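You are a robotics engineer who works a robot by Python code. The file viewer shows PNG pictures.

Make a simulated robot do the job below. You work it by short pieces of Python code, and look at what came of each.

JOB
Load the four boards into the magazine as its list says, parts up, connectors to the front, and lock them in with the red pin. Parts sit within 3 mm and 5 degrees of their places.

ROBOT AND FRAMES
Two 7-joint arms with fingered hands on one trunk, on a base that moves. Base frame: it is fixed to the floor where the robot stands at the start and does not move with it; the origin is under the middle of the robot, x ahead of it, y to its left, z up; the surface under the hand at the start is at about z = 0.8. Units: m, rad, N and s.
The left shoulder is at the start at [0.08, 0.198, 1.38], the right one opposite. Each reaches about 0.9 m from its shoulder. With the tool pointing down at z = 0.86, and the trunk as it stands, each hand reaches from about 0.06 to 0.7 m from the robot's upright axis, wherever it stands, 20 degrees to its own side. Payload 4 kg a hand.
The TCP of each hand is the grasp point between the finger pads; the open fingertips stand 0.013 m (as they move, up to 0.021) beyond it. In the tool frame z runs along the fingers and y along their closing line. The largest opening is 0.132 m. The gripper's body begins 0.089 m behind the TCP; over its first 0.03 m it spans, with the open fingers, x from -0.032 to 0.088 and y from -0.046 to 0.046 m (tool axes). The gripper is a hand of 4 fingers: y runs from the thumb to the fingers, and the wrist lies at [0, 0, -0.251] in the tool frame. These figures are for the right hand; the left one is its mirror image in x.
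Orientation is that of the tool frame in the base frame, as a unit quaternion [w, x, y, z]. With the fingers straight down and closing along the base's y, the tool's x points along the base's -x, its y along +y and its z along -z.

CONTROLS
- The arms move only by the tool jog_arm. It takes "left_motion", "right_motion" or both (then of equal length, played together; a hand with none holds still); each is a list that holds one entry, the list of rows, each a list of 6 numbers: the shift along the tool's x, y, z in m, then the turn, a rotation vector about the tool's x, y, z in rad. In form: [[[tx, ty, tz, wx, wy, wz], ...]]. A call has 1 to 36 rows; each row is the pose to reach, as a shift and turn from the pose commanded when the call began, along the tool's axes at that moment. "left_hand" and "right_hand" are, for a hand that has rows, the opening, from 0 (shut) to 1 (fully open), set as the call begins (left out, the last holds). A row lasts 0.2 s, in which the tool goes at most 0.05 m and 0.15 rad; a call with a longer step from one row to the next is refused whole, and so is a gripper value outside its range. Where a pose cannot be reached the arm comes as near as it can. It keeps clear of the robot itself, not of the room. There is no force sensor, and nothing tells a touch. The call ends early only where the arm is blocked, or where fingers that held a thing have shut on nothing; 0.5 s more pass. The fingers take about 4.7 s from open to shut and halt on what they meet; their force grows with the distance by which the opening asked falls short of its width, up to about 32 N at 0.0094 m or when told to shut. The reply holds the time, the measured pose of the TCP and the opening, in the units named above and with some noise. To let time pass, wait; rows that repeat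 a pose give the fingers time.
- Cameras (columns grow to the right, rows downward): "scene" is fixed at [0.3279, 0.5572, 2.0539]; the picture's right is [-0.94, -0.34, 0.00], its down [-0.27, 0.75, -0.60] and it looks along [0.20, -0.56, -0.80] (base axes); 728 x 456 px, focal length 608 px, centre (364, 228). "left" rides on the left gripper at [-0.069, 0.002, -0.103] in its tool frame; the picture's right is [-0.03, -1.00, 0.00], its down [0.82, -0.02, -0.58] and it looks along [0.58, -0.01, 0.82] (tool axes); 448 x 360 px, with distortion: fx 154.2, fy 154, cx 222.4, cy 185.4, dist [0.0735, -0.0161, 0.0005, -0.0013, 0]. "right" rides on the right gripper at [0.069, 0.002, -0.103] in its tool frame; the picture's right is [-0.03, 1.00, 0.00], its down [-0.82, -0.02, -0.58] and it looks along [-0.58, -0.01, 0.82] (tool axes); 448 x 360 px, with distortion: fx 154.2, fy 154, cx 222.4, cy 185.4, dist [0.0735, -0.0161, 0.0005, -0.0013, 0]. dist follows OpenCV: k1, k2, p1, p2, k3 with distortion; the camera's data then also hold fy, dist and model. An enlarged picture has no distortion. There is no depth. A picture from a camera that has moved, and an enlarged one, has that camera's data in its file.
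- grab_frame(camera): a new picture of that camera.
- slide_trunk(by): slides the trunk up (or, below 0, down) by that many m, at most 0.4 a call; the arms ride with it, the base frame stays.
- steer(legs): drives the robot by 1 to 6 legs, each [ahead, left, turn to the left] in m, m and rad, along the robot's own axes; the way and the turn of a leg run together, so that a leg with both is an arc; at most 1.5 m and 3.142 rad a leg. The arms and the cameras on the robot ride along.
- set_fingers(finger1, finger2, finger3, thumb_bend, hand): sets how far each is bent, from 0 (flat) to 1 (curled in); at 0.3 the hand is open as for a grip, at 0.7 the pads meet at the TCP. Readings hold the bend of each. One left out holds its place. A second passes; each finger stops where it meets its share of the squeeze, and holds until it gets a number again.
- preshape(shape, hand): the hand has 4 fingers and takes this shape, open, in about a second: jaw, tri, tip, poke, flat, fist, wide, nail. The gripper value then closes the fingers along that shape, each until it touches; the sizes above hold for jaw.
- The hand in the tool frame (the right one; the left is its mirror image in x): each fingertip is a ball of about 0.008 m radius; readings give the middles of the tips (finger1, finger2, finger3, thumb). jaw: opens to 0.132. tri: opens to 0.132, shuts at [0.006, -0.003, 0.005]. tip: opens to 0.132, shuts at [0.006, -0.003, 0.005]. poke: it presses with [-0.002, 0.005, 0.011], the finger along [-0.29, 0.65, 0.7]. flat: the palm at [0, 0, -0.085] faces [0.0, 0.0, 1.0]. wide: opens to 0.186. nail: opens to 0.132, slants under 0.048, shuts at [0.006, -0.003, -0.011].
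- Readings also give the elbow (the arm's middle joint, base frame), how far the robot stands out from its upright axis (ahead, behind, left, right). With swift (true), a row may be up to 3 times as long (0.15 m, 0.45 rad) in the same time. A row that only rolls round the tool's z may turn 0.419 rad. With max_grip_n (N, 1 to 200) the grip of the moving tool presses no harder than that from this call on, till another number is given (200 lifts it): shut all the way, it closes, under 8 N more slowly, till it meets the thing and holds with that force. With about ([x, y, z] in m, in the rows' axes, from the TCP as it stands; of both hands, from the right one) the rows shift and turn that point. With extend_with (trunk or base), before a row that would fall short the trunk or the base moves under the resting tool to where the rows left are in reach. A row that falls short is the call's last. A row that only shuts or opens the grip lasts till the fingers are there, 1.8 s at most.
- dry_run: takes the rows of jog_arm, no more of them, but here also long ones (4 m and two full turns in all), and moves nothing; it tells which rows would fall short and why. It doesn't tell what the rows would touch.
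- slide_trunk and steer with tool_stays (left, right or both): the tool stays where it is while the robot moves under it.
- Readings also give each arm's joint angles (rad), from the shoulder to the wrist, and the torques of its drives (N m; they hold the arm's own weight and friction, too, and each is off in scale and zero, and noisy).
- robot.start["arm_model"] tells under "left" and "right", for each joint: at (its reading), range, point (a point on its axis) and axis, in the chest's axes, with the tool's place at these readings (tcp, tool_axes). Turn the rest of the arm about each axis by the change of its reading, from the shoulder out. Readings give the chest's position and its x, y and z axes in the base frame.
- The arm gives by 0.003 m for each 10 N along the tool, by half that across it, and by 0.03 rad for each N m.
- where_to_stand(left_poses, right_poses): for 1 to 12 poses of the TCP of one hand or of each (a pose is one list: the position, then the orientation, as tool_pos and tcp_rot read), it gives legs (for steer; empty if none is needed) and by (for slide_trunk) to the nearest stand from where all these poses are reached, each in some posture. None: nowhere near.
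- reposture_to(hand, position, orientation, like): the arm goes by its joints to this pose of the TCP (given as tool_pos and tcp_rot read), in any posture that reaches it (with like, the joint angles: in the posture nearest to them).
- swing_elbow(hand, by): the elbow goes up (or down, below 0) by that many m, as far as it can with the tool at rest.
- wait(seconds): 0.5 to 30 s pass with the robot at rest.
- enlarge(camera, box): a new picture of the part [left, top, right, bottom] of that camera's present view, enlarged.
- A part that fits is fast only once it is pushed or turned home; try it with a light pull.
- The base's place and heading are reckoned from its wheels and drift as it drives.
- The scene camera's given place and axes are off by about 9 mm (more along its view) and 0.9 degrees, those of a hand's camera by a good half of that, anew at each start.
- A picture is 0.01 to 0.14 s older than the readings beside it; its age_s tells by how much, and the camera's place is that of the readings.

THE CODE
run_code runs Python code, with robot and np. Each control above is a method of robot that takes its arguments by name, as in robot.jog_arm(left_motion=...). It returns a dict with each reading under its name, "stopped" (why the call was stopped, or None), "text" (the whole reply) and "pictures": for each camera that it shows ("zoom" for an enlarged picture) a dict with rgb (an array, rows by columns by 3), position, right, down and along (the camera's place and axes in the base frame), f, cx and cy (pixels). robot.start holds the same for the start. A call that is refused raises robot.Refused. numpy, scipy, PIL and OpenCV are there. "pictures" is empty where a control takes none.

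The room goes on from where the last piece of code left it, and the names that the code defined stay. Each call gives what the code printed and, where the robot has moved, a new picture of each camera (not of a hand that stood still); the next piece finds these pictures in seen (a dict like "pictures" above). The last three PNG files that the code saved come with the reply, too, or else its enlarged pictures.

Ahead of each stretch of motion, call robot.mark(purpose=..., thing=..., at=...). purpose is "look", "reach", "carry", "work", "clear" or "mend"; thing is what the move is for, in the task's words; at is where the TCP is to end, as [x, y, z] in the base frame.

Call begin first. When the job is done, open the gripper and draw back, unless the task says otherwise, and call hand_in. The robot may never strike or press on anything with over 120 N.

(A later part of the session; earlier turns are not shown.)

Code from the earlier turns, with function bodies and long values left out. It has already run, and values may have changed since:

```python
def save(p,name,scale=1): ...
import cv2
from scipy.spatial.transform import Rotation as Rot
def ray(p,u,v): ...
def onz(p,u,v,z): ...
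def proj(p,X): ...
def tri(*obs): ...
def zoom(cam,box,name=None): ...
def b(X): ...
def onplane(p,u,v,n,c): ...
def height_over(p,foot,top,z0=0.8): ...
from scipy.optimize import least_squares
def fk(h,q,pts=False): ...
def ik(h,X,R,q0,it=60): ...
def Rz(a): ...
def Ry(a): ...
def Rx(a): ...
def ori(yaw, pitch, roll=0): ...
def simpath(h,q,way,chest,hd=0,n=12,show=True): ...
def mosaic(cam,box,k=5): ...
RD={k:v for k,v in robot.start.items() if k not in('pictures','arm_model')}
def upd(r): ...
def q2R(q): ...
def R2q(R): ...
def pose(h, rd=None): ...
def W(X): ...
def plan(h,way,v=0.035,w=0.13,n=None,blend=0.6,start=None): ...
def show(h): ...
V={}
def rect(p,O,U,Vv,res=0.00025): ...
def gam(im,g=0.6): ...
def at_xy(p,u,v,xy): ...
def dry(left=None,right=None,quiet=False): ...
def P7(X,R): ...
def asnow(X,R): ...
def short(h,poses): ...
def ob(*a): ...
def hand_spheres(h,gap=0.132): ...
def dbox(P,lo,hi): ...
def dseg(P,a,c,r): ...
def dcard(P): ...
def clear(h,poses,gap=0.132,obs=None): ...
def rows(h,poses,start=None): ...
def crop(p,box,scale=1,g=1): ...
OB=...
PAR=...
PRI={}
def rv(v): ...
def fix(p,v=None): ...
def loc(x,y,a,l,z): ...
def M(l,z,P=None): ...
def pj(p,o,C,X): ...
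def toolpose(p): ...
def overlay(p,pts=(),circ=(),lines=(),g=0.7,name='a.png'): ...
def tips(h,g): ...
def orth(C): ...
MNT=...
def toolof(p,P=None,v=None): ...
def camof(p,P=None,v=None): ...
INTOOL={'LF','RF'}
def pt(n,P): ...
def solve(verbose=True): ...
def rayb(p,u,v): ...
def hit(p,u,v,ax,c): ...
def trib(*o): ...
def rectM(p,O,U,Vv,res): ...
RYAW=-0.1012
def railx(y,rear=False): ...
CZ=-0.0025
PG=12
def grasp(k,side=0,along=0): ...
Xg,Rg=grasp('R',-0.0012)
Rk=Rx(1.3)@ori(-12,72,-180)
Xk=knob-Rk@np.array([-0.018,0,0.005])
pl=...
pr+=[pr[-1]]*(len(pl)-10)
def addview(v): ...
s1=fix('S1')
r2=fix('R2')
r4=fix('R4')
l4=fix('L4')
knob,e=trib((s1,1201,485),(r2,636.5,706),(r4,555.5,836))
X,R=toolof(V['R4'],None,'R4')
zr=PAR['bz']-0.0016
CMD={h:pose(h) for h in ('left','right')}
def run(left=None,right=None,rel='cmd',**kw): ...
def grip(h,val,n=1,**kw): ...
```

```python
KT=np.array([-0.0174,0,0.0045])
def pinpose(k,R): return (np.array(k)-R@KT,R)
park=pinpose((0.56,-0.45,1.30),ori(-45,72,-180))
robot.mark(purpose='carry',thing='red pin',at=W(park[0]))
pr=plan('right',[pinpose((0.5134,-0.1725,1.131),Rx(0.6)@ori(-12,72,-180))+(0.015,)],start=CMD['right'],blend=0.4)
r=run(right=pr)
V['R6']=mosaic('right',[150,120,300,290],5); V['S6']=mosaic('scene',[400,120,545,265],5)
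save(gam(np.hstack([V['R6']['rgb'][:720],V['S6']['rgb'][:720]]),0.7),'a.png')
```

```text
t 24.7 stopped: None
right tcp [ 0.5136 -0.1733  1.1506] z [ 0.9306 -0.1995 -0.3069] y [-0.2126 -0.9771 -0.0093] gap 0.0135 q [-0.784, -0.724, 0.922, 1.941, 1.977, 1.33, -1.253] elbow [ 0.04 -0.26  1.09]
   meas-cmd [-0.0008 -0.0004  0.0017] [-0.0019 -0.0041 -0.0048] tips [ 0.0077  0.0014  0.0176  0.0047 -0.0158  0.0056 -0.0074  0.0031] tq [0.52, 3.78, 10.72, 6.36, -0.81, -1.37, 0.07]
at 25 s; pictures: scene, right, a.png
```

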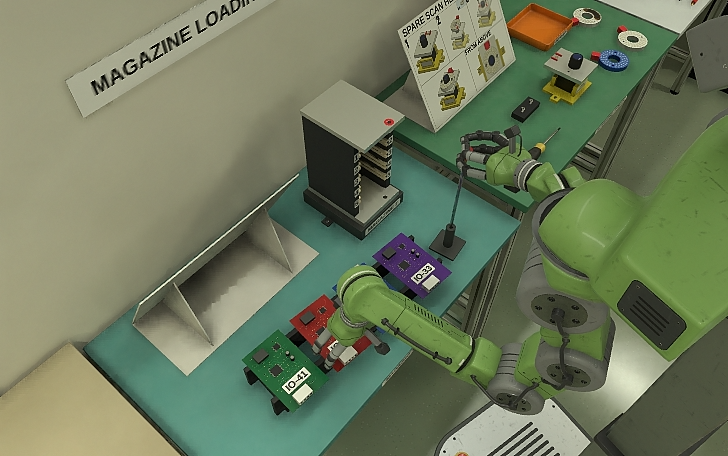

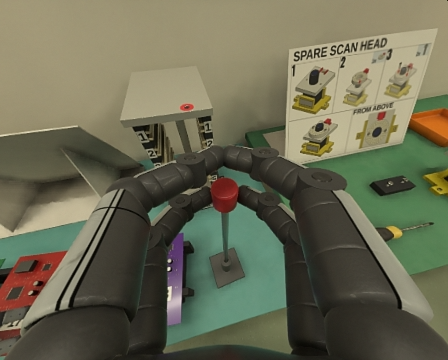

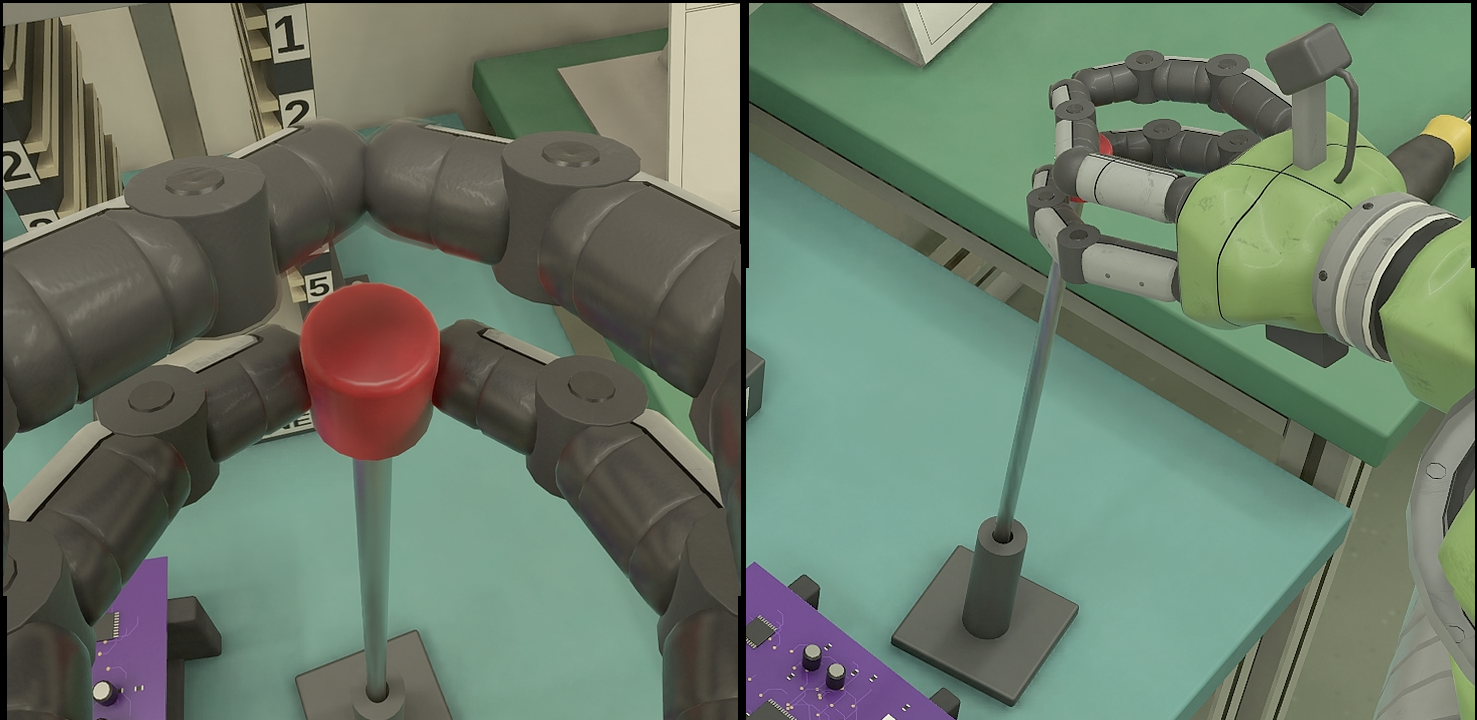

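```python
def corr(v): return np.array([PAR[f'{v}_{i}'] for i in range(3)])
Xg,Rg=grasp('R',-0.0010,0.0004); Xt=Xg-corr('L4'); print(Xt)
robot.mark(purpose='reach',thing='red board IO-17',at=W(Xt))
r=run(plan('left',[(Xt,Rg,0.01)],blend=0.4),rel='meas')
V['L5']=mosaic('left',[90,90,360,290],5); save(gam(V['L5']['rgb'],0.55),'a.png')
V['S7']=mosaic('scene',[270,280,410,370],5); save(gam(V['S7']['rgb'],0.6),'b.png',1.6)
```

```text
[0.512  0.225  0.8669]
t 26.7 stopped: None
left tcp [0.5133 0.2244 0.8681] z [ 0.2095 -0.0236 -0.9775] y [-0.1046 -0.9945  0.0016] gap 0.1063 q [0.559, -0.283, 0.326, 1.861, 2.503, 2.114, 0.456] elbow [0.17 0.14 1.05]
   meas-cmd [ 0.0013 -0.0005  0.0012] [-0.0019 -0.0028 -0.0036] tips [ 0.0617  0.0053  0.0624  0.0052 -0.062   0.0056 -0.0625  0.0053] tq [0.79, 5.18, 8.25, 4.96, 0.0, -0.05, 0.19]
at 27 s; pictures: scene, left, a.png, b.png
```

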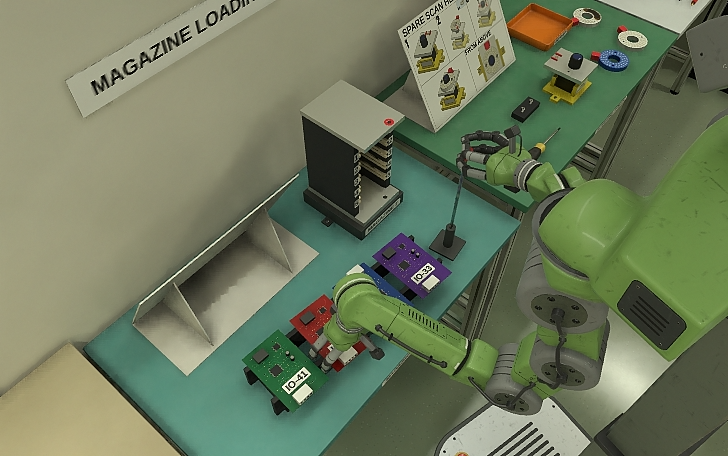

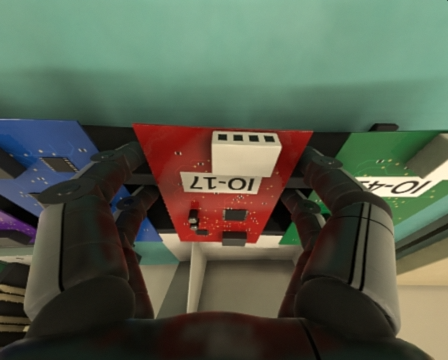

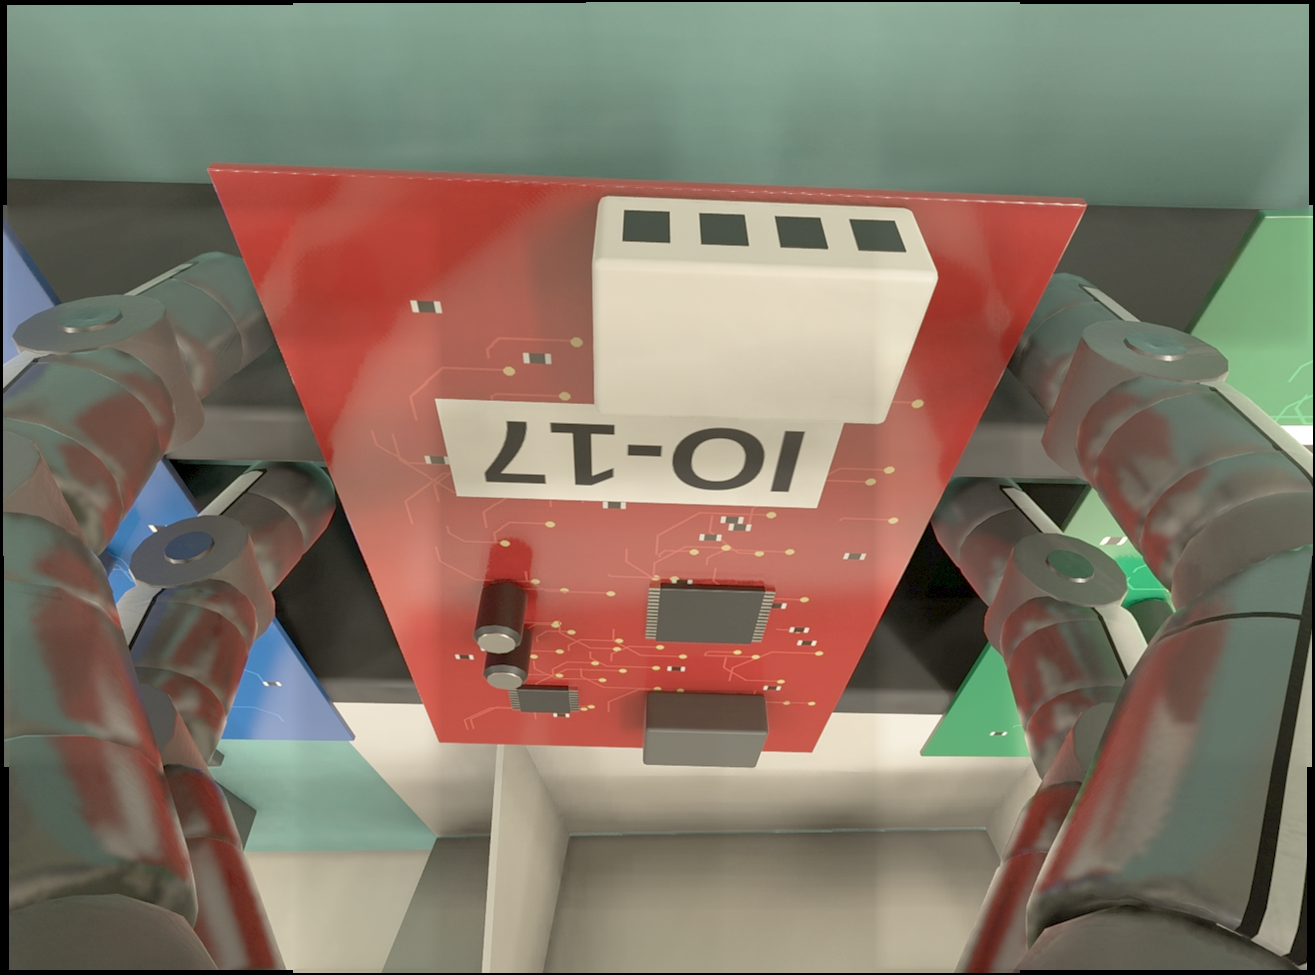

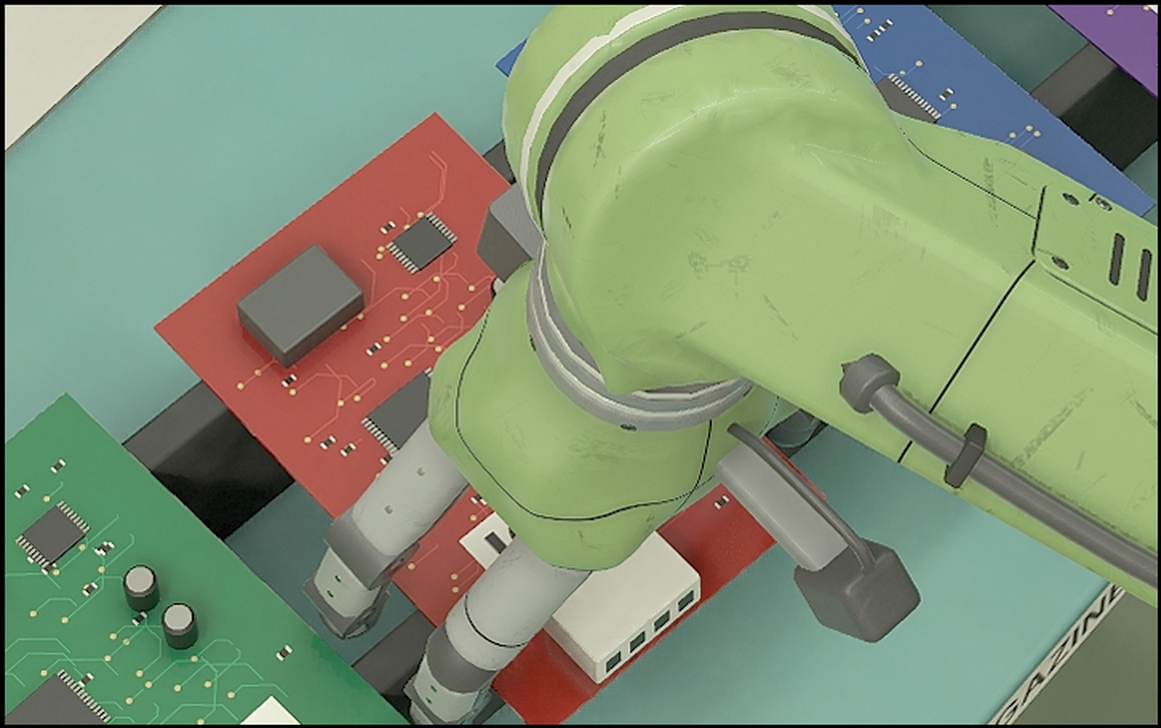

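```python
BL,BW,BT=0.1597,0.0998,0.0016
CORN=np.array([[-BL/2,-BW/2,BT/2],[-BL/2,BW/2,BT/2],[BL/2,BW/2,BT/2],[BL/2,-BW/2,BT/2]])  # NR NL FL FR, origin in the board's middle
def camtool(p):
    c=p['cam']; d=np.array([PAR[f'{c}{i}'] for i in range(6)]); return MNT[c][0]+MNT[c][1]@d[:3],MNT[c][1]@rv(d[3:])
def edgefit(p,o,C,t,Rb,edges,wins=(14,6,3),dof=None):
    im=cv2.GaussianBlur(cv2.cvtColor(p['rgb'].astype(np.float32)/255,cv2.COLOR_RGB2Lab),(0,0),0.8)*np.array([0.8,1,1],np.float32)
    pts=[];dirs=[];eid=[]
    for i,(a,c,n) in enumerate(edges):
        for s in np.linspace(0.02,0.98,n): pts.append(a*(1-s)+c*s);dirs.append((c-a)/np.linalg.norm(c-a));eid.append(i)
    pts=np.array(pts);dirs=np.array(dirs);eid=np.array(eid)
    for w_ in wins:
        u=pj(p,o,C,t+pts@Rb.T); d=pj(p,o,C,t+(pts+1e-3*dirs)@Rb.T)-u; d/=np.linalg.norm(d,axis=1)[:,None]; n=np.stack([-d[:,1],d[:,0]],1)
        s=np.arange(-w_-1,w_+1.01,0.25); prof=0
        for k in (-2,-1,0,1,2):
            q=(u+k*d)[:,None]+s[None,:,None]*n[:,None]; prof=prof+cv2.remap(im,q[...,0].astype(np.float32),q[...,1].astype(np.float32),cv2.INTER_LINEAR)/5
        g=np.linalg.norm(prof[:,8:]-prof[:,:-8],axis=2); j=g.argmax(1); e=u+s[4:-4][j][:,None]*n
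        H_,W_=im.shape[:2]; ok=(g.max(1)>3)&(u[:,0]>25)&(u[:,0]<W_-25)&(u[:,1]>25)&(u[:,1]<H_-25)
        f=lambda x:(((pj(p,o,C,t+x[:3]+pts@(Rb@rv(x[3:])).T)-e)*n).sum(1))[ok]
        so=least_squares(f,np.zeros(6),loss='cauchy',f_scale=max(0.5,w_/8),x_scale=1e-3); t=t+so.x[:3];Rb=Rb@rv(so.x[3:])
    inl=np.abs(so.fun)<1; print('edge inliers',[int((inl&(eid[ok]==i)).sum()) for i in range(len(edges))],'rms',round(float(np.sqrt((so.fun[inl]**2).mean())),2))
    return t,Rb
dz=np.array([0,0,BT])
BEDGES=[(CORN[0]-dz,CORN[1]-dz,60),(CORN[1],CORN[2],60),(CORN[2],CORN[3],60),(CORN[3],CORN[0],60)]
NOM=ori(0,PG,-180).T
def boardintool(p,init=None,clicks=None):
    o,C=camtool(p)
    t,Rb=init or (np.array([0.036,0,0.005]),NOM)
    if clicks:
        x=least_squares(lambda x:(pj(p,o,C,t+x[:3]+CORN@(Rb@rv(x[3:])).T)-np.array(clicks)).ravel(),np.zeros(6),x_scale=1e-3).x; t=t+x[:3];Rb=Rb@rv(x[3:])
        print('clicks',t,np.degrees(Rot.from_matrix(NOM.T@Rb).as_rotvec()))
    t,Rb=edgefit(p,o,C,t,Rb,BEDGES,wins=(3,2) if clicks else (14,6,3))
    n=Rb[:,2]; print('board in tool',t,'roll,pitch,yaw',np.degrees(Rot.from_matrix(NOM.T@Rb).as_rotvec()),'contact z at x=+-.018:',[round(float((t@n-x*n[0])/n[2]),4) for x in (0.018,-0.018)])
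    return t,Rb
IH=boardintool(V['L5'],clicks=[(209,169),(1086,205),(812,752),(440,742)])
X,R=toolof(V['L5']); print('board world',X+R@IH[0],np.degrees(Rot.from_matrix(R@IH[1]).as_rotvec()))
```

```text
clicks [ 0.0357 -0.0002  0.0055] [ 0.0687  0.2771 -0.8954]
edge inliers [60, 60, 41, 60] rms 0.28
board in tool [ 0.0355 -0.0001  0.0052] roll,pitch,yaw [ 0.0029  0.3303 -0.9411] contact z at x=+-.018: [0.0014, -0.0065]
board world [0.5489 0.2207 0.8705] [-0.0646  0.1218 -6.9951]
at 27 s; pictures: none, as the robot has not moved
```

```python
r=grip('left',0.67,n=2,max_grip_n=24)
V['L6']=mosaic('left',[90,90,360,290],5); save(gam(V['L6']['rgb'],0.55),'a.png')
IH=boardintool(V['L6'],IH)
def knobpx(name=None):
    p=zoom('right',[185,160,260,220]); a=p['rgb'].astype(float); m=((a[...,0]>2.2*a[...,1])&(a[...,0]>50)).astype(np.uint8)
    m=cv2.morphologyEx(m,cv2.MORPH_OPEN,np.ones((9,9),np.uint8)); n,l,st,c=cv2.connectedComponentsWithStats(m); i=1+st[1:,4].argmax(); print('knob box',st[i],c[i].round(1))
    if name: save(gam(p['rgb'],0.7),name)
knobpx('b.png')
```

```text
t 28.7 stopped: None
left tcp [0.5138 0.2239 0.8675] z [ 0.2095 -0.0236 -0.9775] y [-0.1046 -0.9945  0.0016] gap 0.0853 q [0.557, -0.281, 0.325, 1.859, 2.505, 2.11, 0.461] elbow [0.17 0.14 1.05]
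   meas-cmd [ 0.0018 -0.001   0.0006] [-0.0019 -0.0028 -0.0036] tips [ 0.0476  0.0067  0.05    0.006  -0.0512  0.0061 -0.0539  0.0064] tq [0.7, 5.84, 8.05, 5.15, -0.03, -0.02, 0.08]
edge inliers [52, 3, 13, 4] rms 0.33
board in tool [ 0.0371 -0.0013  0.0038] roll,pitch,yaw [-1.9241 -0.1063 -0.9778] contact z at x=+-.018: [-0.0003, -0.0079]
knob box [  153   112   162   206 25490] [231.6 208.3]
at 35 s; pictures: scene, left, a.png, b.png
```

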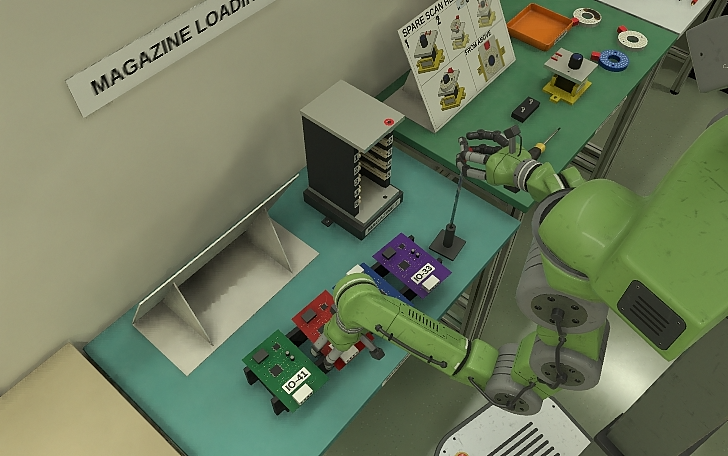

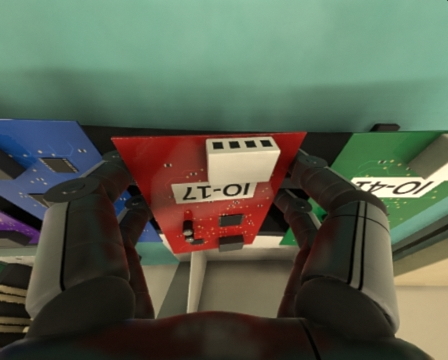

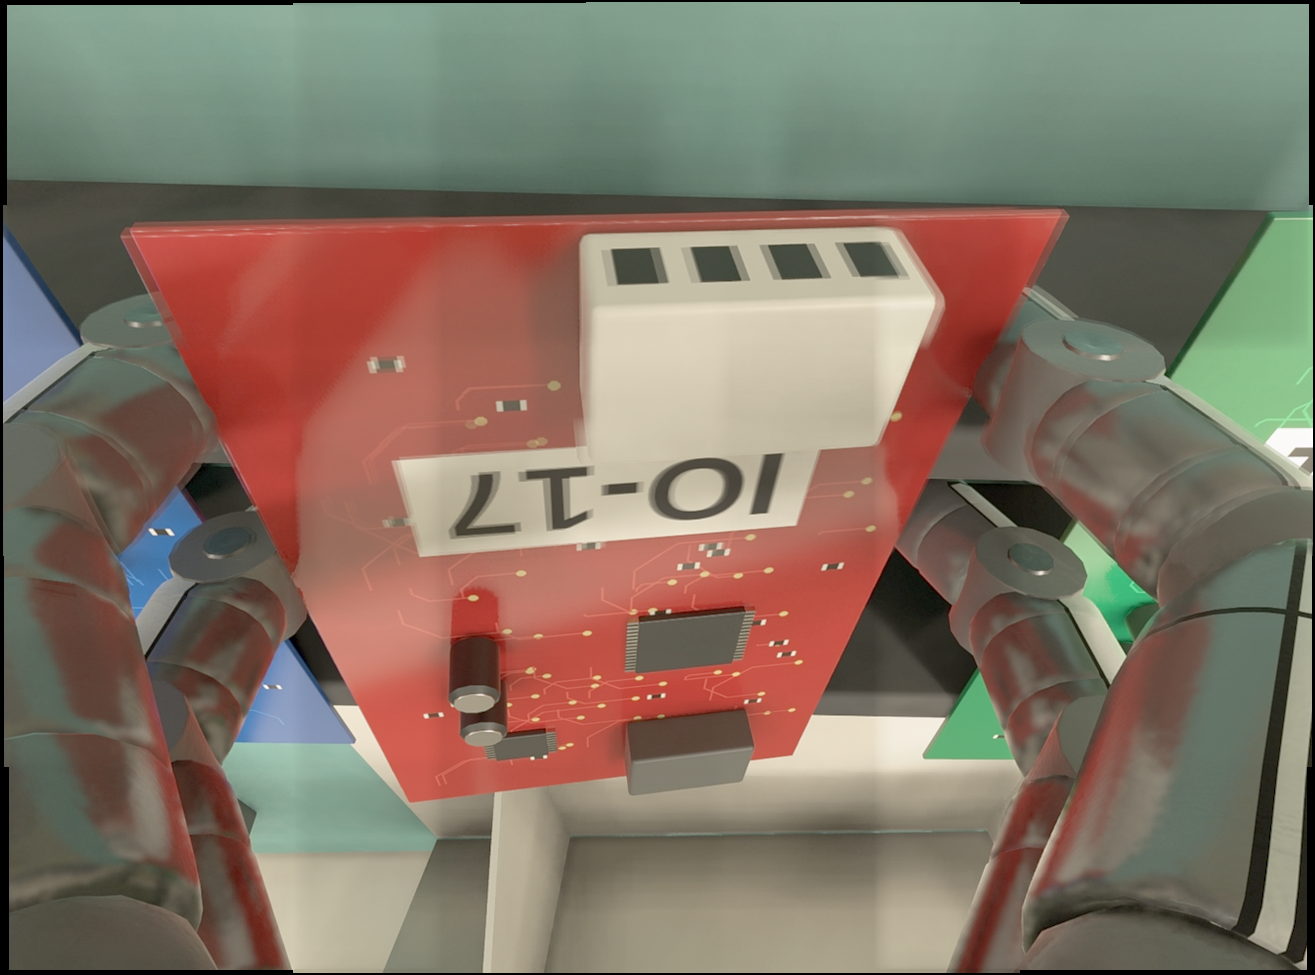

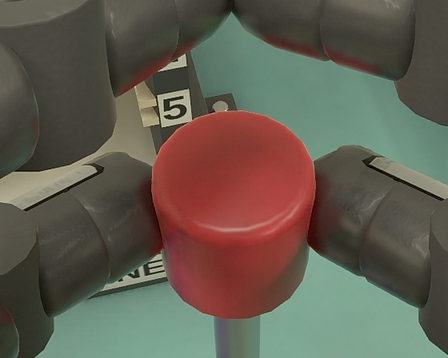

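```python
def snap(cam,box):
    p=zoom(cam,box); p['cam']=cam; p['rd']=dict(RD); return p
IH=boardintool(V['L6'],clicks=[(125,236),(1065,215),(793,755),(411,801)])
for i in range(4):
    p=snap('left',[100,110,320,270]); o,C=camtool(p); t,Rb=edgefit(p,o,C,*IH,BEDGES,wins=(8,4,2)); print(t,np.degrees(Rot.from_matrix(NOM.T@Rb).as_rotvec()))
save(gam(p['rgb'],0.6),'a.png',2)
save(gam(zoom('scene',[280,280,400,375])['rgb'],0.6),'b.png',1.6)
```

```text
clicks [ 0.0371  0.0033 -0.0028] [-8.3159  0.5234 -1.8093]
edge inliers [28, 49, 41, 44] rms 0.42
board in tool [ 0.037   0.0038 -0.003 ] roll,pitch,yaw [-8.717   0.3929 -1.7567] contact z at x=+-.018: [-0.0066, -0.0146]
edge inliers [60, 57, 42, 60] rms 0.28
[ 0.0367  0.0041 -0.003 ] [-8.6317  0.5872 -1.4303]
edge inliers [60, 57, 42, 60] rms 0.27
[ 0.0367  0.0041 -0.003 ] [-8.6352  0.5909 -1.4338]
edge inliers [60, 57, 42, 60] rms 0.28
[ 0.0367  0.0041 -0.003 ] [-8.5877  0.5832 -1.4248]
edge inliers [60, 57, 42, 60] rms 0.28
[ 0.0367  0.0041 -0.003 ] [-8.613   0.5888 -1.4331]
at 35 s; pictures: a.png, b.png
```

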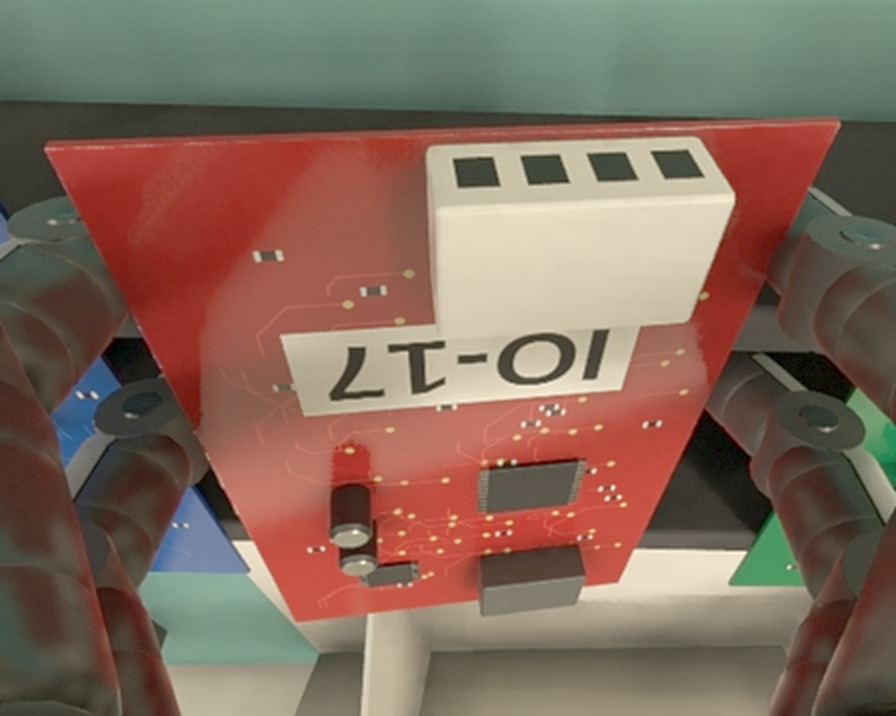

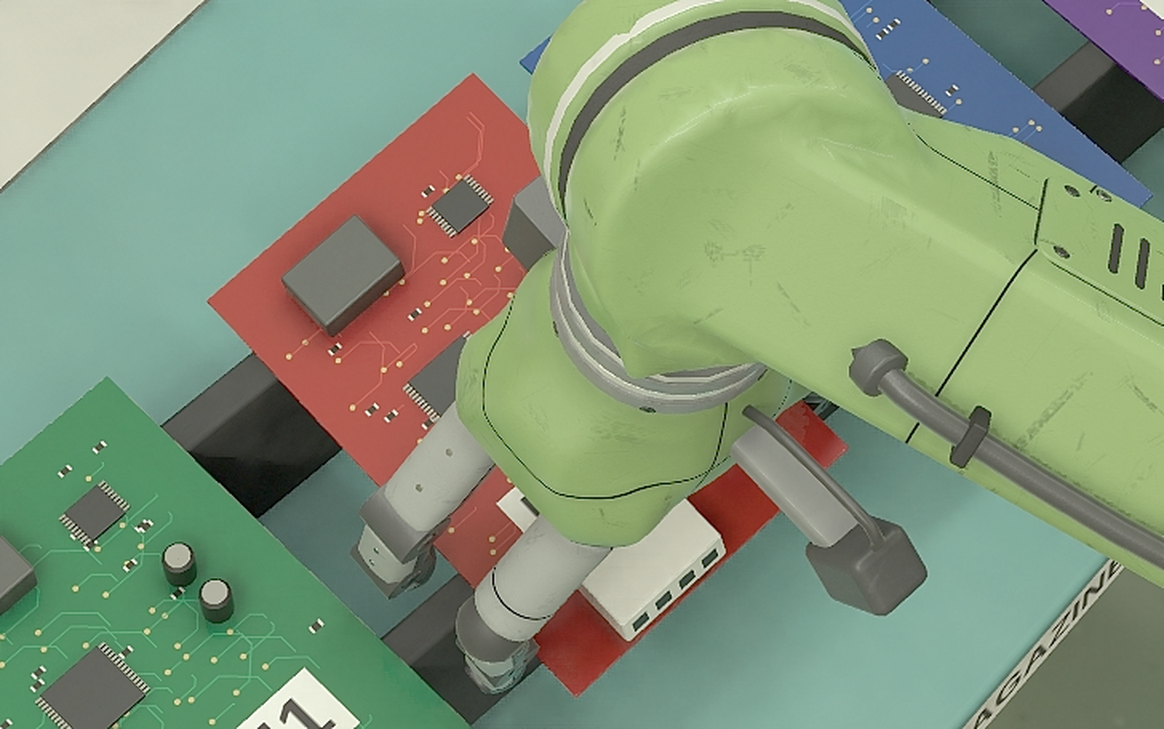

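```python
robot.mark(purpose='carry',thing='red board IO-17',at=W((0.66,-0.125,1.06)))
X,R=CMD['left']
r=run(plan('left',[(X-0.012*R[:,2],R,0.006)],start=CMD['left'],blend=0.3))
def track(n=4,wins=(12,5,2)):
    global IH
    for i in range(n):
        p=snap('left',[90,100,330,292]); o,C=camtool(p); IH=edgefit(p,o,C,*IH,BEDGES,wins=wins); print(IH[0],np.degrees(Rot.from_matrix(NOM.T@IH[1]).as_rotvec()))
    return p
p=track(6); save(gam(p['rgb'],0.6),'a.png',2); print(RD['left_bend']); knobpx()
```

```text
t 35.9 stopped: None
left tcp [0.5118 0.225  0.8799] z [ 0.2095 -0.0236 -0.9775] y [-0.1046 -0.9945  0.0016] gap 0.0882 q [0.564, -0.297, 0.354, 1.881, 2.473, 2.168, 0.422] elbow [0.17 0.14 1.05]
   meas-cmd [ 0.0023 -0.0002  0.0012] [-0.0019 -0.0028 -0.0036] tips [ 0.0525  0.0053  0.0527  0.0051 -0.0521  0.0046 -0.0528  0.0051] tq [0.53, 6.28, 8.2, 4.74, 0.01, -0.02, 0.15]
edge inliers [60, 59, 59, 60] rms 0.23
[0.0357 0.0048 0.0005] [-10.823    6.6737  -1.7336]
edge inliers [60, 59, 40, 60] rms 0.24
[0.0357 0.0048 0.0005] [-10.819    6.6499  -1.7362]
edge inliers [60, 59, 40, 60] rms 0.24
[0.0357 0.0049 0.0005] [-10.8167   6.6564  -1.7416]
edge inliers [60, 59, 41, 60] rms 0.24
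[0.0357 0.0049 0.0005] [-10.8257   6.6574  -1.7383]
edge inliers [60, 59, 41, 60] rms 0.22
[0.0357 0.0048 0.0005] [-10.82     6.6516  -1.742 ]
edge inliers [60, 59, 40, 60] rms 0.23
[0.0357 0.0049 0.0005] [-10.8039   6.6514  -1.7405]
[0.43, 0.43, 0.43, 0.43]
knob box [  154   113   163   206 25373] [232.7 209.6]
at 36 s; pictures: scene, left, a.png
```

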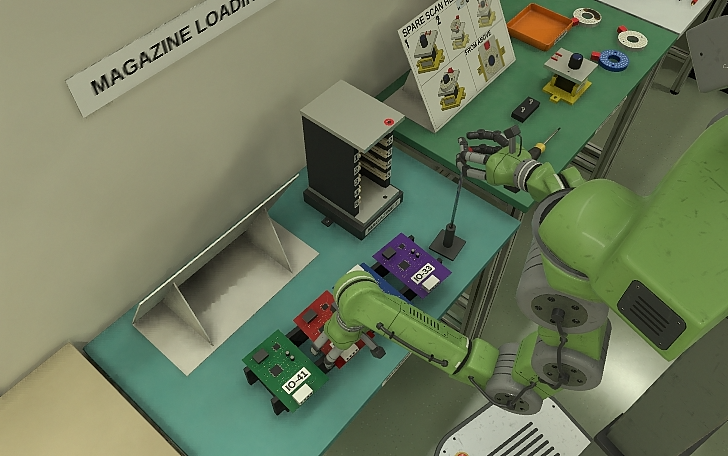

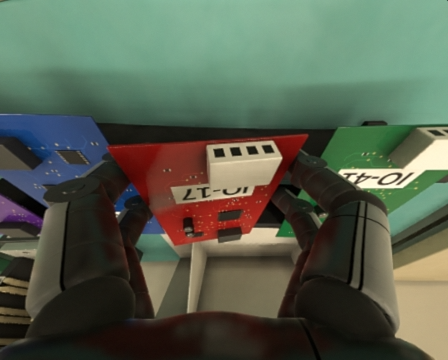

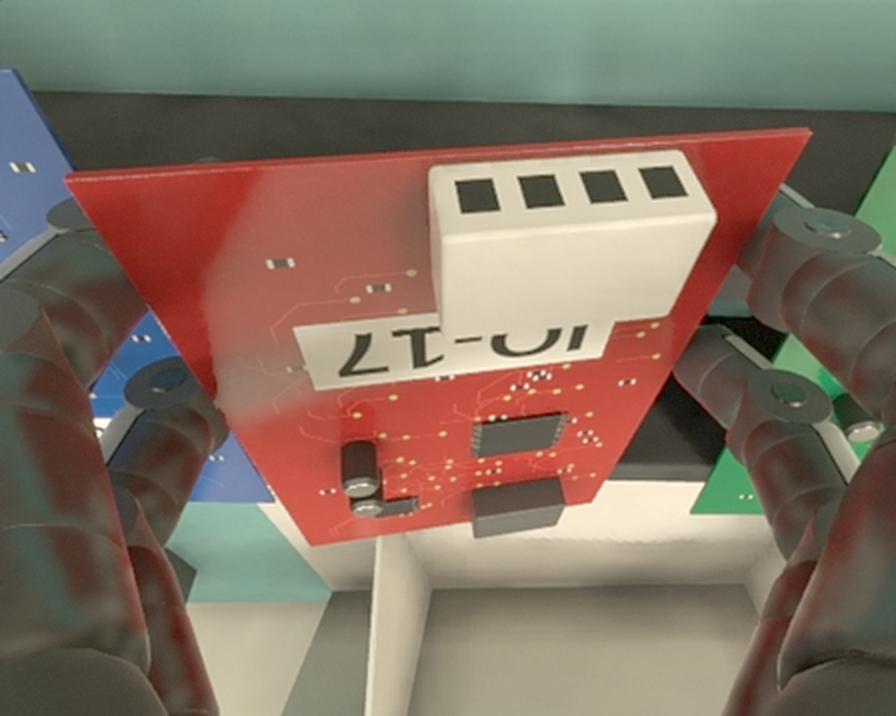

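```python
X,R=CMD['left']; Xd=X+0.014*R[:,2]+[-0.0012,0,0]
robot.mark(purpose='mend',thing='red board IO-17',at=W(Xd))
r=run(plan('left',[(Xd,R,0.007)],start=CMD['left'],blend=0.3))
r=grip('left',0.82,n=2)
V['L7']=mosaic('left',[90,90,360,290],5); save(gam(V['L7']['rgb'],0.55),'a.png')
```

```text
t 37.6 stopped: None
left tcp [0.5125 0.2243 0.8653] z [ 0.2092 -0.0219 -0.9776] y [-0.1063 -0.9943 -0.0005] gap 0.0889 q [0.559, -0.284, 0.323, 1.859, 2.508, 2.101, 0.463] elbow [0.17 0.14 1.05]
   meas-cmd [ 0.0013 -0.0006  0.0003] [ 0.0002 -0.0025 -0.0053] tips [ 0.0525  0.0053  0.0523  0.0051 -0.0521  0.0046 -0.0528  0.0051] tq [1.15, 5.01, 7.66, 5.19, 0.12, 0.0, 0.17]
t 39.8 stopped: None
left tcp [0.5124 0.2243 0.8653] z [ 0.2095 -0.0236 -0.9775] y [-0.1046 -0.9945  0.0016] gap 0.1092 q [0.559, -0.284, 0.323, 1.861, 2.51, 2.103, 0.463] elbow [0.17 0.14 1.05]
   meas-cmd [ 0.0012 -0.0006  0.0003] [-0.0019 -0.0028 -0.0036] tips [ 0.0623  0.005   0.0623  0.0052 -0.0631  0.005  -0.0617  0.0048] tq [0.68, 5.62, 7.64, 5.28, 0.03, -0.06, 0.16]
at 40 s; pictures: scene, left, a.png
```

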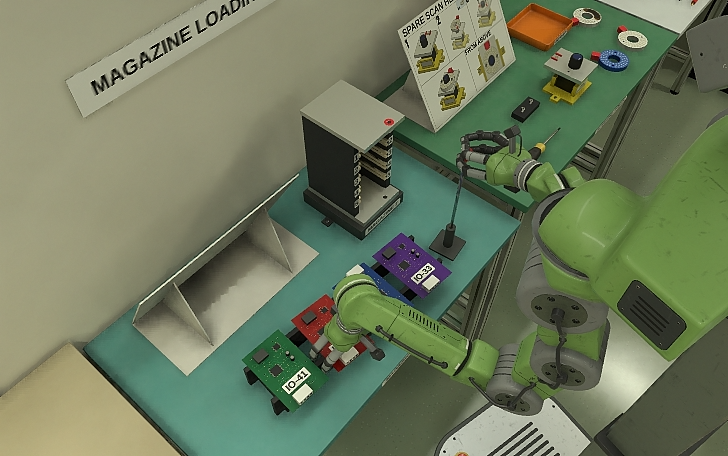

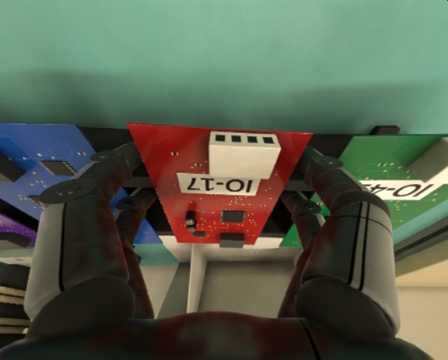

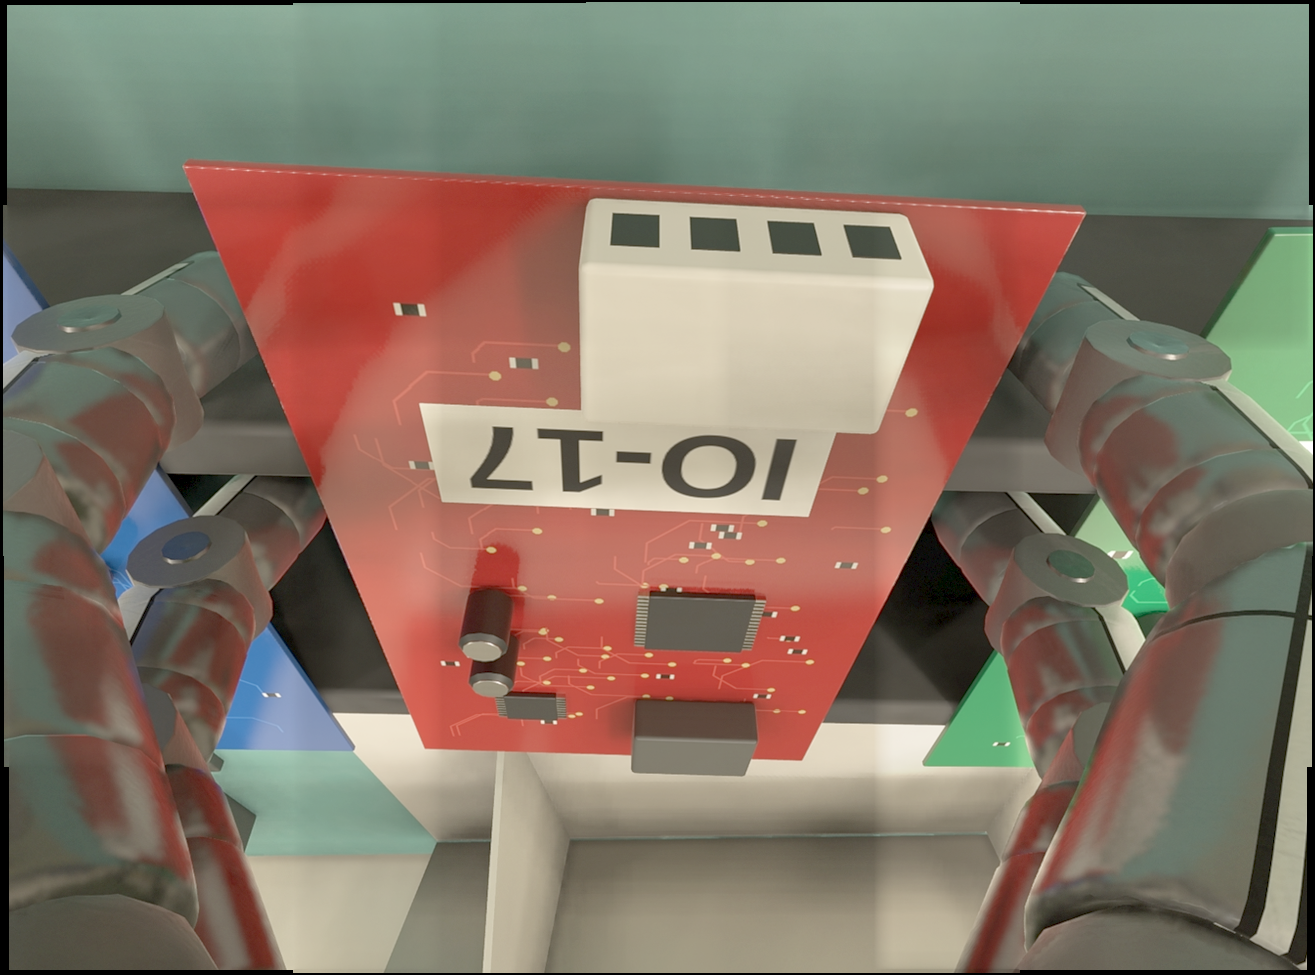

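```python
def contacts(t,Rb):
    out=[]
    for s in (-1,1):
        for x in (0.018,-0.018):
            a=t+Rb@np.array([0,s*BW/2,0]); out.append(a+Rb[:,0]*(x-a[0])/Rb[0,0])
    return np.array(out)
print(contacts(*IH))
print(contacts(np.array([0.0367,0.0041,-0.003]),NOM@rv(np.radians([-8.63,0.59,-1.43]))))
IH=boardintool(V['L7'],clicks=[(184,166),(1084,213),(802,760),(425,748)]); print(contacts(*IH))
INTOOL.add('tmp'); l6=fix(V['L6'],'tmp'); print([hit(l6,*uv,0,x-0.0095) for uv,x in [((229,541),0.018),((1030,557),0.018),((1092,345),-0.018)]])
```

```text
[[ 0.018   0.053  -0.0152]
 [-0.018   0.0515 -0.0272]
 [ 0.018  -0.0449  0.0044]
 [-0.018  -0.0464 -0.0077]]
[[ 0.018   0.0529 -0.0148]
 [-0.018   0.052  -0.0228]
 [ 0.018  -0.0457  0.0005]
 [-0.018  -0.0466 -0.0074]]
clicks [0.0352 0.0019 0.003 ] [ 0.0839  0.2773 -1.5779]
edge inliers [60, 60, 41, 60] rms 0.27
board in tool [0.0351 0.002  0.0027] roll,pitch,yaw [-0.0059  0.3234 -1.6259] contact z at x=+-.018: [-0.0011, -0.0089]
[[ 0.018   0.0514 -0.0011]
 [-0.018   0.0504 -0.0089]
 [ 0.018  -0.0484 -0.0011]
 [-0.018  -0.0495 -0.0089]]
[array([ 0.0085,  0.059 , -0.0172]), array([ 0.0085, -0.0587, -0.0169]), array([-0.0275, -0.0536, -0.0198])]
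at 40 s; pictures: none, as the robot has not moved
```

```python
r=grip('left',0.0,n=1,max_grip_n=7); print(RD['left_bend'])
p=track(6); save(gam(p['rgb'],0.6),'a.png',2); print(contacts(*IH)); knobpx()
```

```text
t 41.6 stopped: None
left tcp [0.5123 0.2244 0.865 ] z [ 0.2095 -0.0236 -0.9775] y [-0.1046 -0.9945  0.0016] gap 0.0853 q [0.559, -0.284, 0.321, 1.859, 2.51, 2.103, 0.463] elbow [0.17 0.14 1.05]
   meas-cmd [ 0.0012 -0.0005  0.    ] [-0.0019 -0.0028 -0.0036] tips [ 0.0477  0.0054  0.0494  0.0063 -0.0481  0.0056 -0.0522  0.0051] tq [0.97, 6.53, 8.04, 4.97, 0.01, -0.02, 0.09]
[0.46, 0.44, 0.46, 0.44]
edge inliers [56, 54, 19, 7] rms 0.45
[ 0.0348  0.0021 -0.0019] [ 6.2421 -0.842   3.9177]
edge inliers [53, 54, 19, 4] rms 0.43
[ 0.0348  0.0021 -0.0019] [ 6.1912 -0.8918  3.8831]
edge inliers [51, 54, 20, 4] rms 0.42
[ 0.0348  0.002  -0.0019] [ 6.1467 -0.8931  3.873 ]
edge inliers [53, 54, 22, 6] rms 0.43
[ 0.0351  0.0018 -0.0015] [ 6.1536 -1.0673  3.8128]
edge inliers [52, 54, 22, 5] rms 0.43
[ 0.0348  0.0021 -0.0019] [ 6.2531 -0.8875  3.8876]
edge inliers [50, 54, 22, 6] rms 0.42
[ 0.035   0.0019 -0.0015] [ 6.2061 -1.0502  3.8074]
[[ 0.018   0.0526  0.0008]
 [-0.018   0.055  -0.0061]
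 [ 0.018  -0.0467 -0.0103]
 [-0.018  -0.0443 -0.0171]]
knob box [  151   120   163   205 24829] [230.5 215.6]
at 42 s; pictures: scene, left, a.png
```

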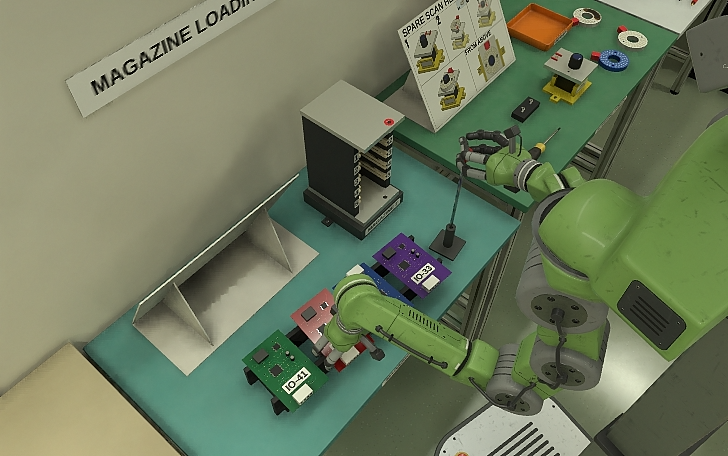

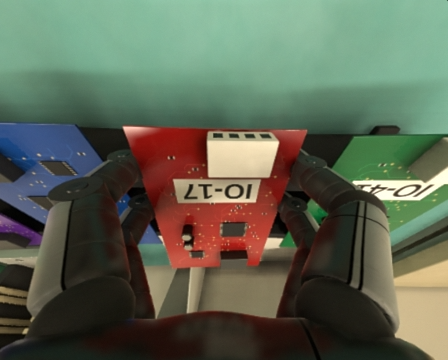

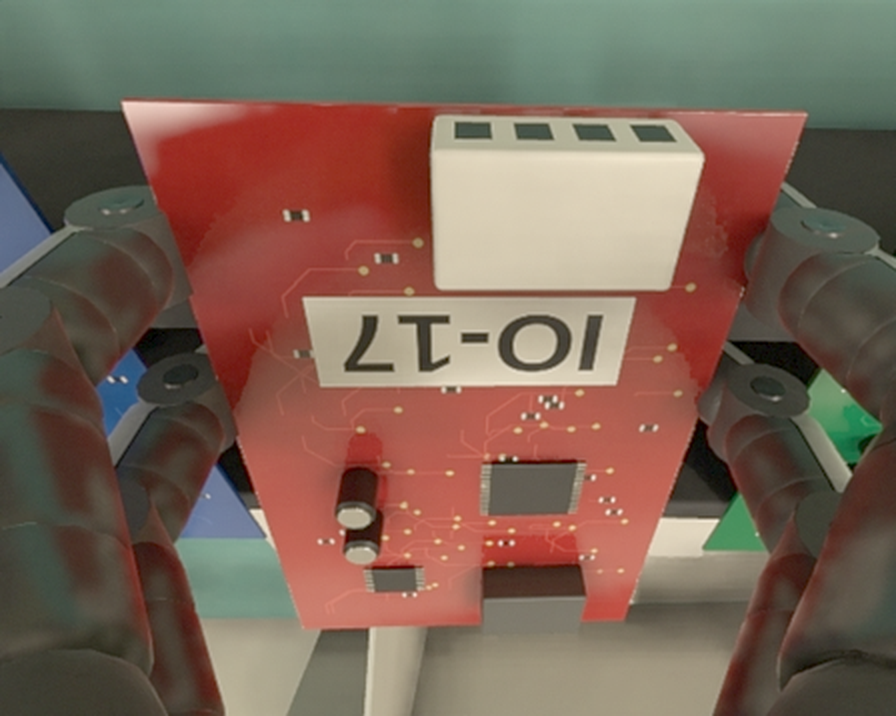

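```python
IH=boardintool(p,clicks=np.array([(123,102),(806,114),(626,620),(302,628)])/2-0.25); print(contacts(*IH))
r=grip('right',0.0,n=1,max_grip_n=24); print(RD['right_bend'],RD['left_bend'],RD['left_fingertips'])
for i in range(3): knobpx('b.png')
p=track(3); save(gam(p['rgb'],0.6),'a.png',2); print(contacts(*IH))
```

```text
Traceback (most recent call last):
  File "code44", line 1, in <module>
    IH=boardintool(p,clicks=np.array([(123,102),(806,114),(626,620),(302,628)])/2-0.25); print(contacts(*IH))
  File "code37", line 28, in boardintool
    if clicks:
       ^^^^^^
ValueError: The truth value of an array with more than one element is ambiguous. Use a.any() or a.all()
at 42 s; pictures: none, as the robot has not moved
```

```python
IH=boardintool(p,clicks=(np.array([(123,102),(806,114),(626,620),(302,628)])/2-0.25).tolist()); print(contacts(*IH))
r=grip('right',0.0,n=1,max_grip_n=24); print(RD['right_bend'],RD['left_bend'],RD['left_fingertips'])
for i in range(3): knobpx('b.png')
p=track(3); save(gam(p['rgb'],0.6),'a.png',2); print(contacts(*IH))
```

```text
clicks [ 0.0373  0.0023 -0.0099] [-2.7694 -9.7567 -0.7969]
edge inliers [54, 54, 43, 49] rms 0.3
board in tool [ 0.0372  0.0024 -0.0101] roll,pitch,yaw [-3.0244 -9.6244 -0.943 ] contact z at x=+-.018: [-0.0108, -0.0123]
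[[ 0.018   0.052  -0.0136]
 [-0.018   0.0516 -0.0151]
 [ 0.018  -0.0476 -0.0082]
 [-0.018  -0.0481 -0.0097]]
t 47.9 stopped: None
right tcp [ 0.5139 -0.173   1.1503] z [ 0.9306 -0.1995 -0.3069] y [-0.2126 -0.9771 -0.0093] gap 0.0149 q [-0.782, -0.724, 0.922, 1.941, 1.981, 1.33, -1.255] elbow [ 0.04 -0.26  1.09]
   meas-cmd [-0.0005 -0.0001  0.0014] [-0.0019 -0.0041 -0.0048] tips [ 0.0051  0.0005  0.0153  0.0053 -0.015   0.0049 -0.005   0.0016] tq [-0.24, 4.04, 10.0, 6.62, -0.79, -1.24, 0.08]
[0.73, 0.66, 0.66, 0.68] [0.46, 0.44, 0.46, 0.44] [[-0.0176, 0.0477, 0.0054], [0.0181, 0.0494, 0.0063], [0.0183, -0.0481, 0.0056], [-0.0178, -0.0533, 0.0065]]
knob box [  154   126   162   203 24355] [232.2 220.5]
knob box [  153   128   161   203 24346] [231.3 222.3]
knob box [  153   126   161   202 24120] [231.4 219.6]
edge inliers [53, 55, 43, 49] rms 0.34
[ 0.0372  0.0025 -0.0105] [ -3.0801 -10.1975  -0.9032]
edge inliers [53, 55, 43, 49] rms 0.34
[ 0.0372  0.0025 -0.0105] [ -3.1066 -10.1882  -0.9093]
edge inliers [53, 55, 43, 48] rms 0.33
[ 0.0372  0.0025 -0.0105] [ -3.0807 -10.2024  -0.8968]
[[ 0.018   0.0521 -0.0139]
 [-0.018   0.0517 -0.015 ]
 [ 0.018  -0.0475 -0.0084]
 [-0.018  -0.0479 -0.0095]]
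at 51 s; pictures: scene, b.png, a.png
```

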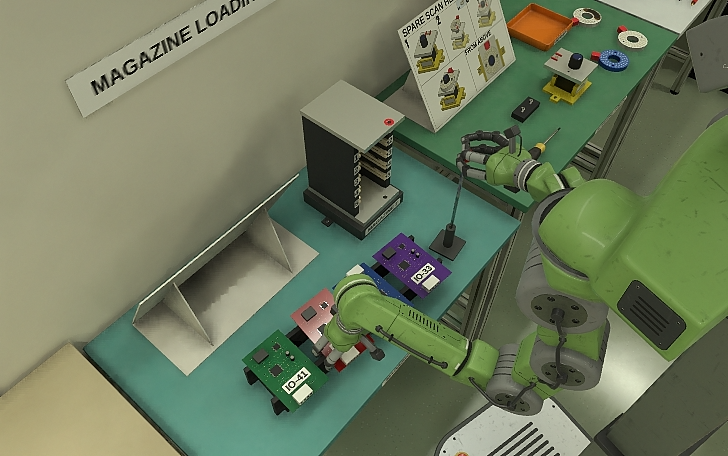

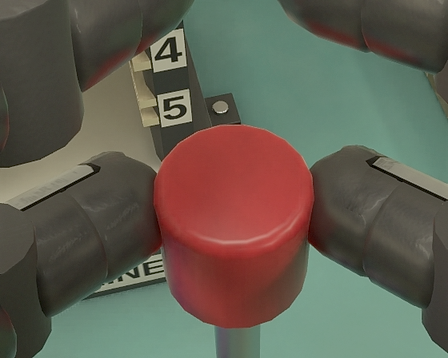

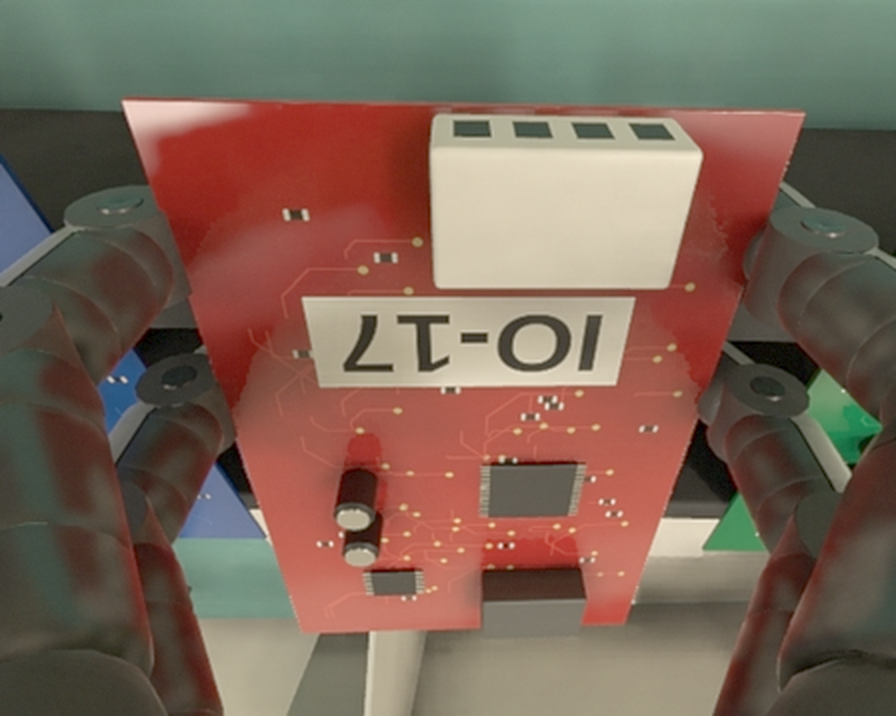

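```python
robot.mark(purpose='mend',thing='red pin',at=W(CMD['right'][0]))
r=upd(robot.set_fingers(finger1=0.58,thumb_bend=0.58,hand='right')); print(r['t'],r['stopped'],RD['right_bend'],RD['right_fingertips'])
for i in range(6): knobpx('b.png')
p=track(1); print(contacts(*IH))
```

```text
53.2 None [0.56, 0.65, 0.65, 0.56] [[0.0171, 0.03, 0.0043], [-0.0179, 0.0153, 0.0053], [-0.0174, -0.0153, 0.0049], [0.0178, -0.0314, 0.0051]]
knob box [  155   130   159   201 23531] [231.8 222.8]
knob box [  155   130   159   202 23555] [232. 223.]
knob box [  155   130   159   202 23656] [232.2 223.4]
knob box [  155   130   159   202 23628] [232.1 223.3]
knob box [  155   130   159   202 23589] [232.1 223.1]
knob box [  155   130   159   201 23569] [231.9 223. ]
edge inliers [53, 55, 43, 48] rms 0.33
[ 0.0372  0.0025 -0.0105] [ -3.0665 -10.2062  -0.902 ]
[[ 0.018   0.0521 -0.0139]
 [-0.018   0.0517 -0.015 ]
 [ 0.018  -0.0475 -0.0084]
 [-0.018  -0.0479 -0.0095]]
at 53 s; pictures: scene, right, b.png
```

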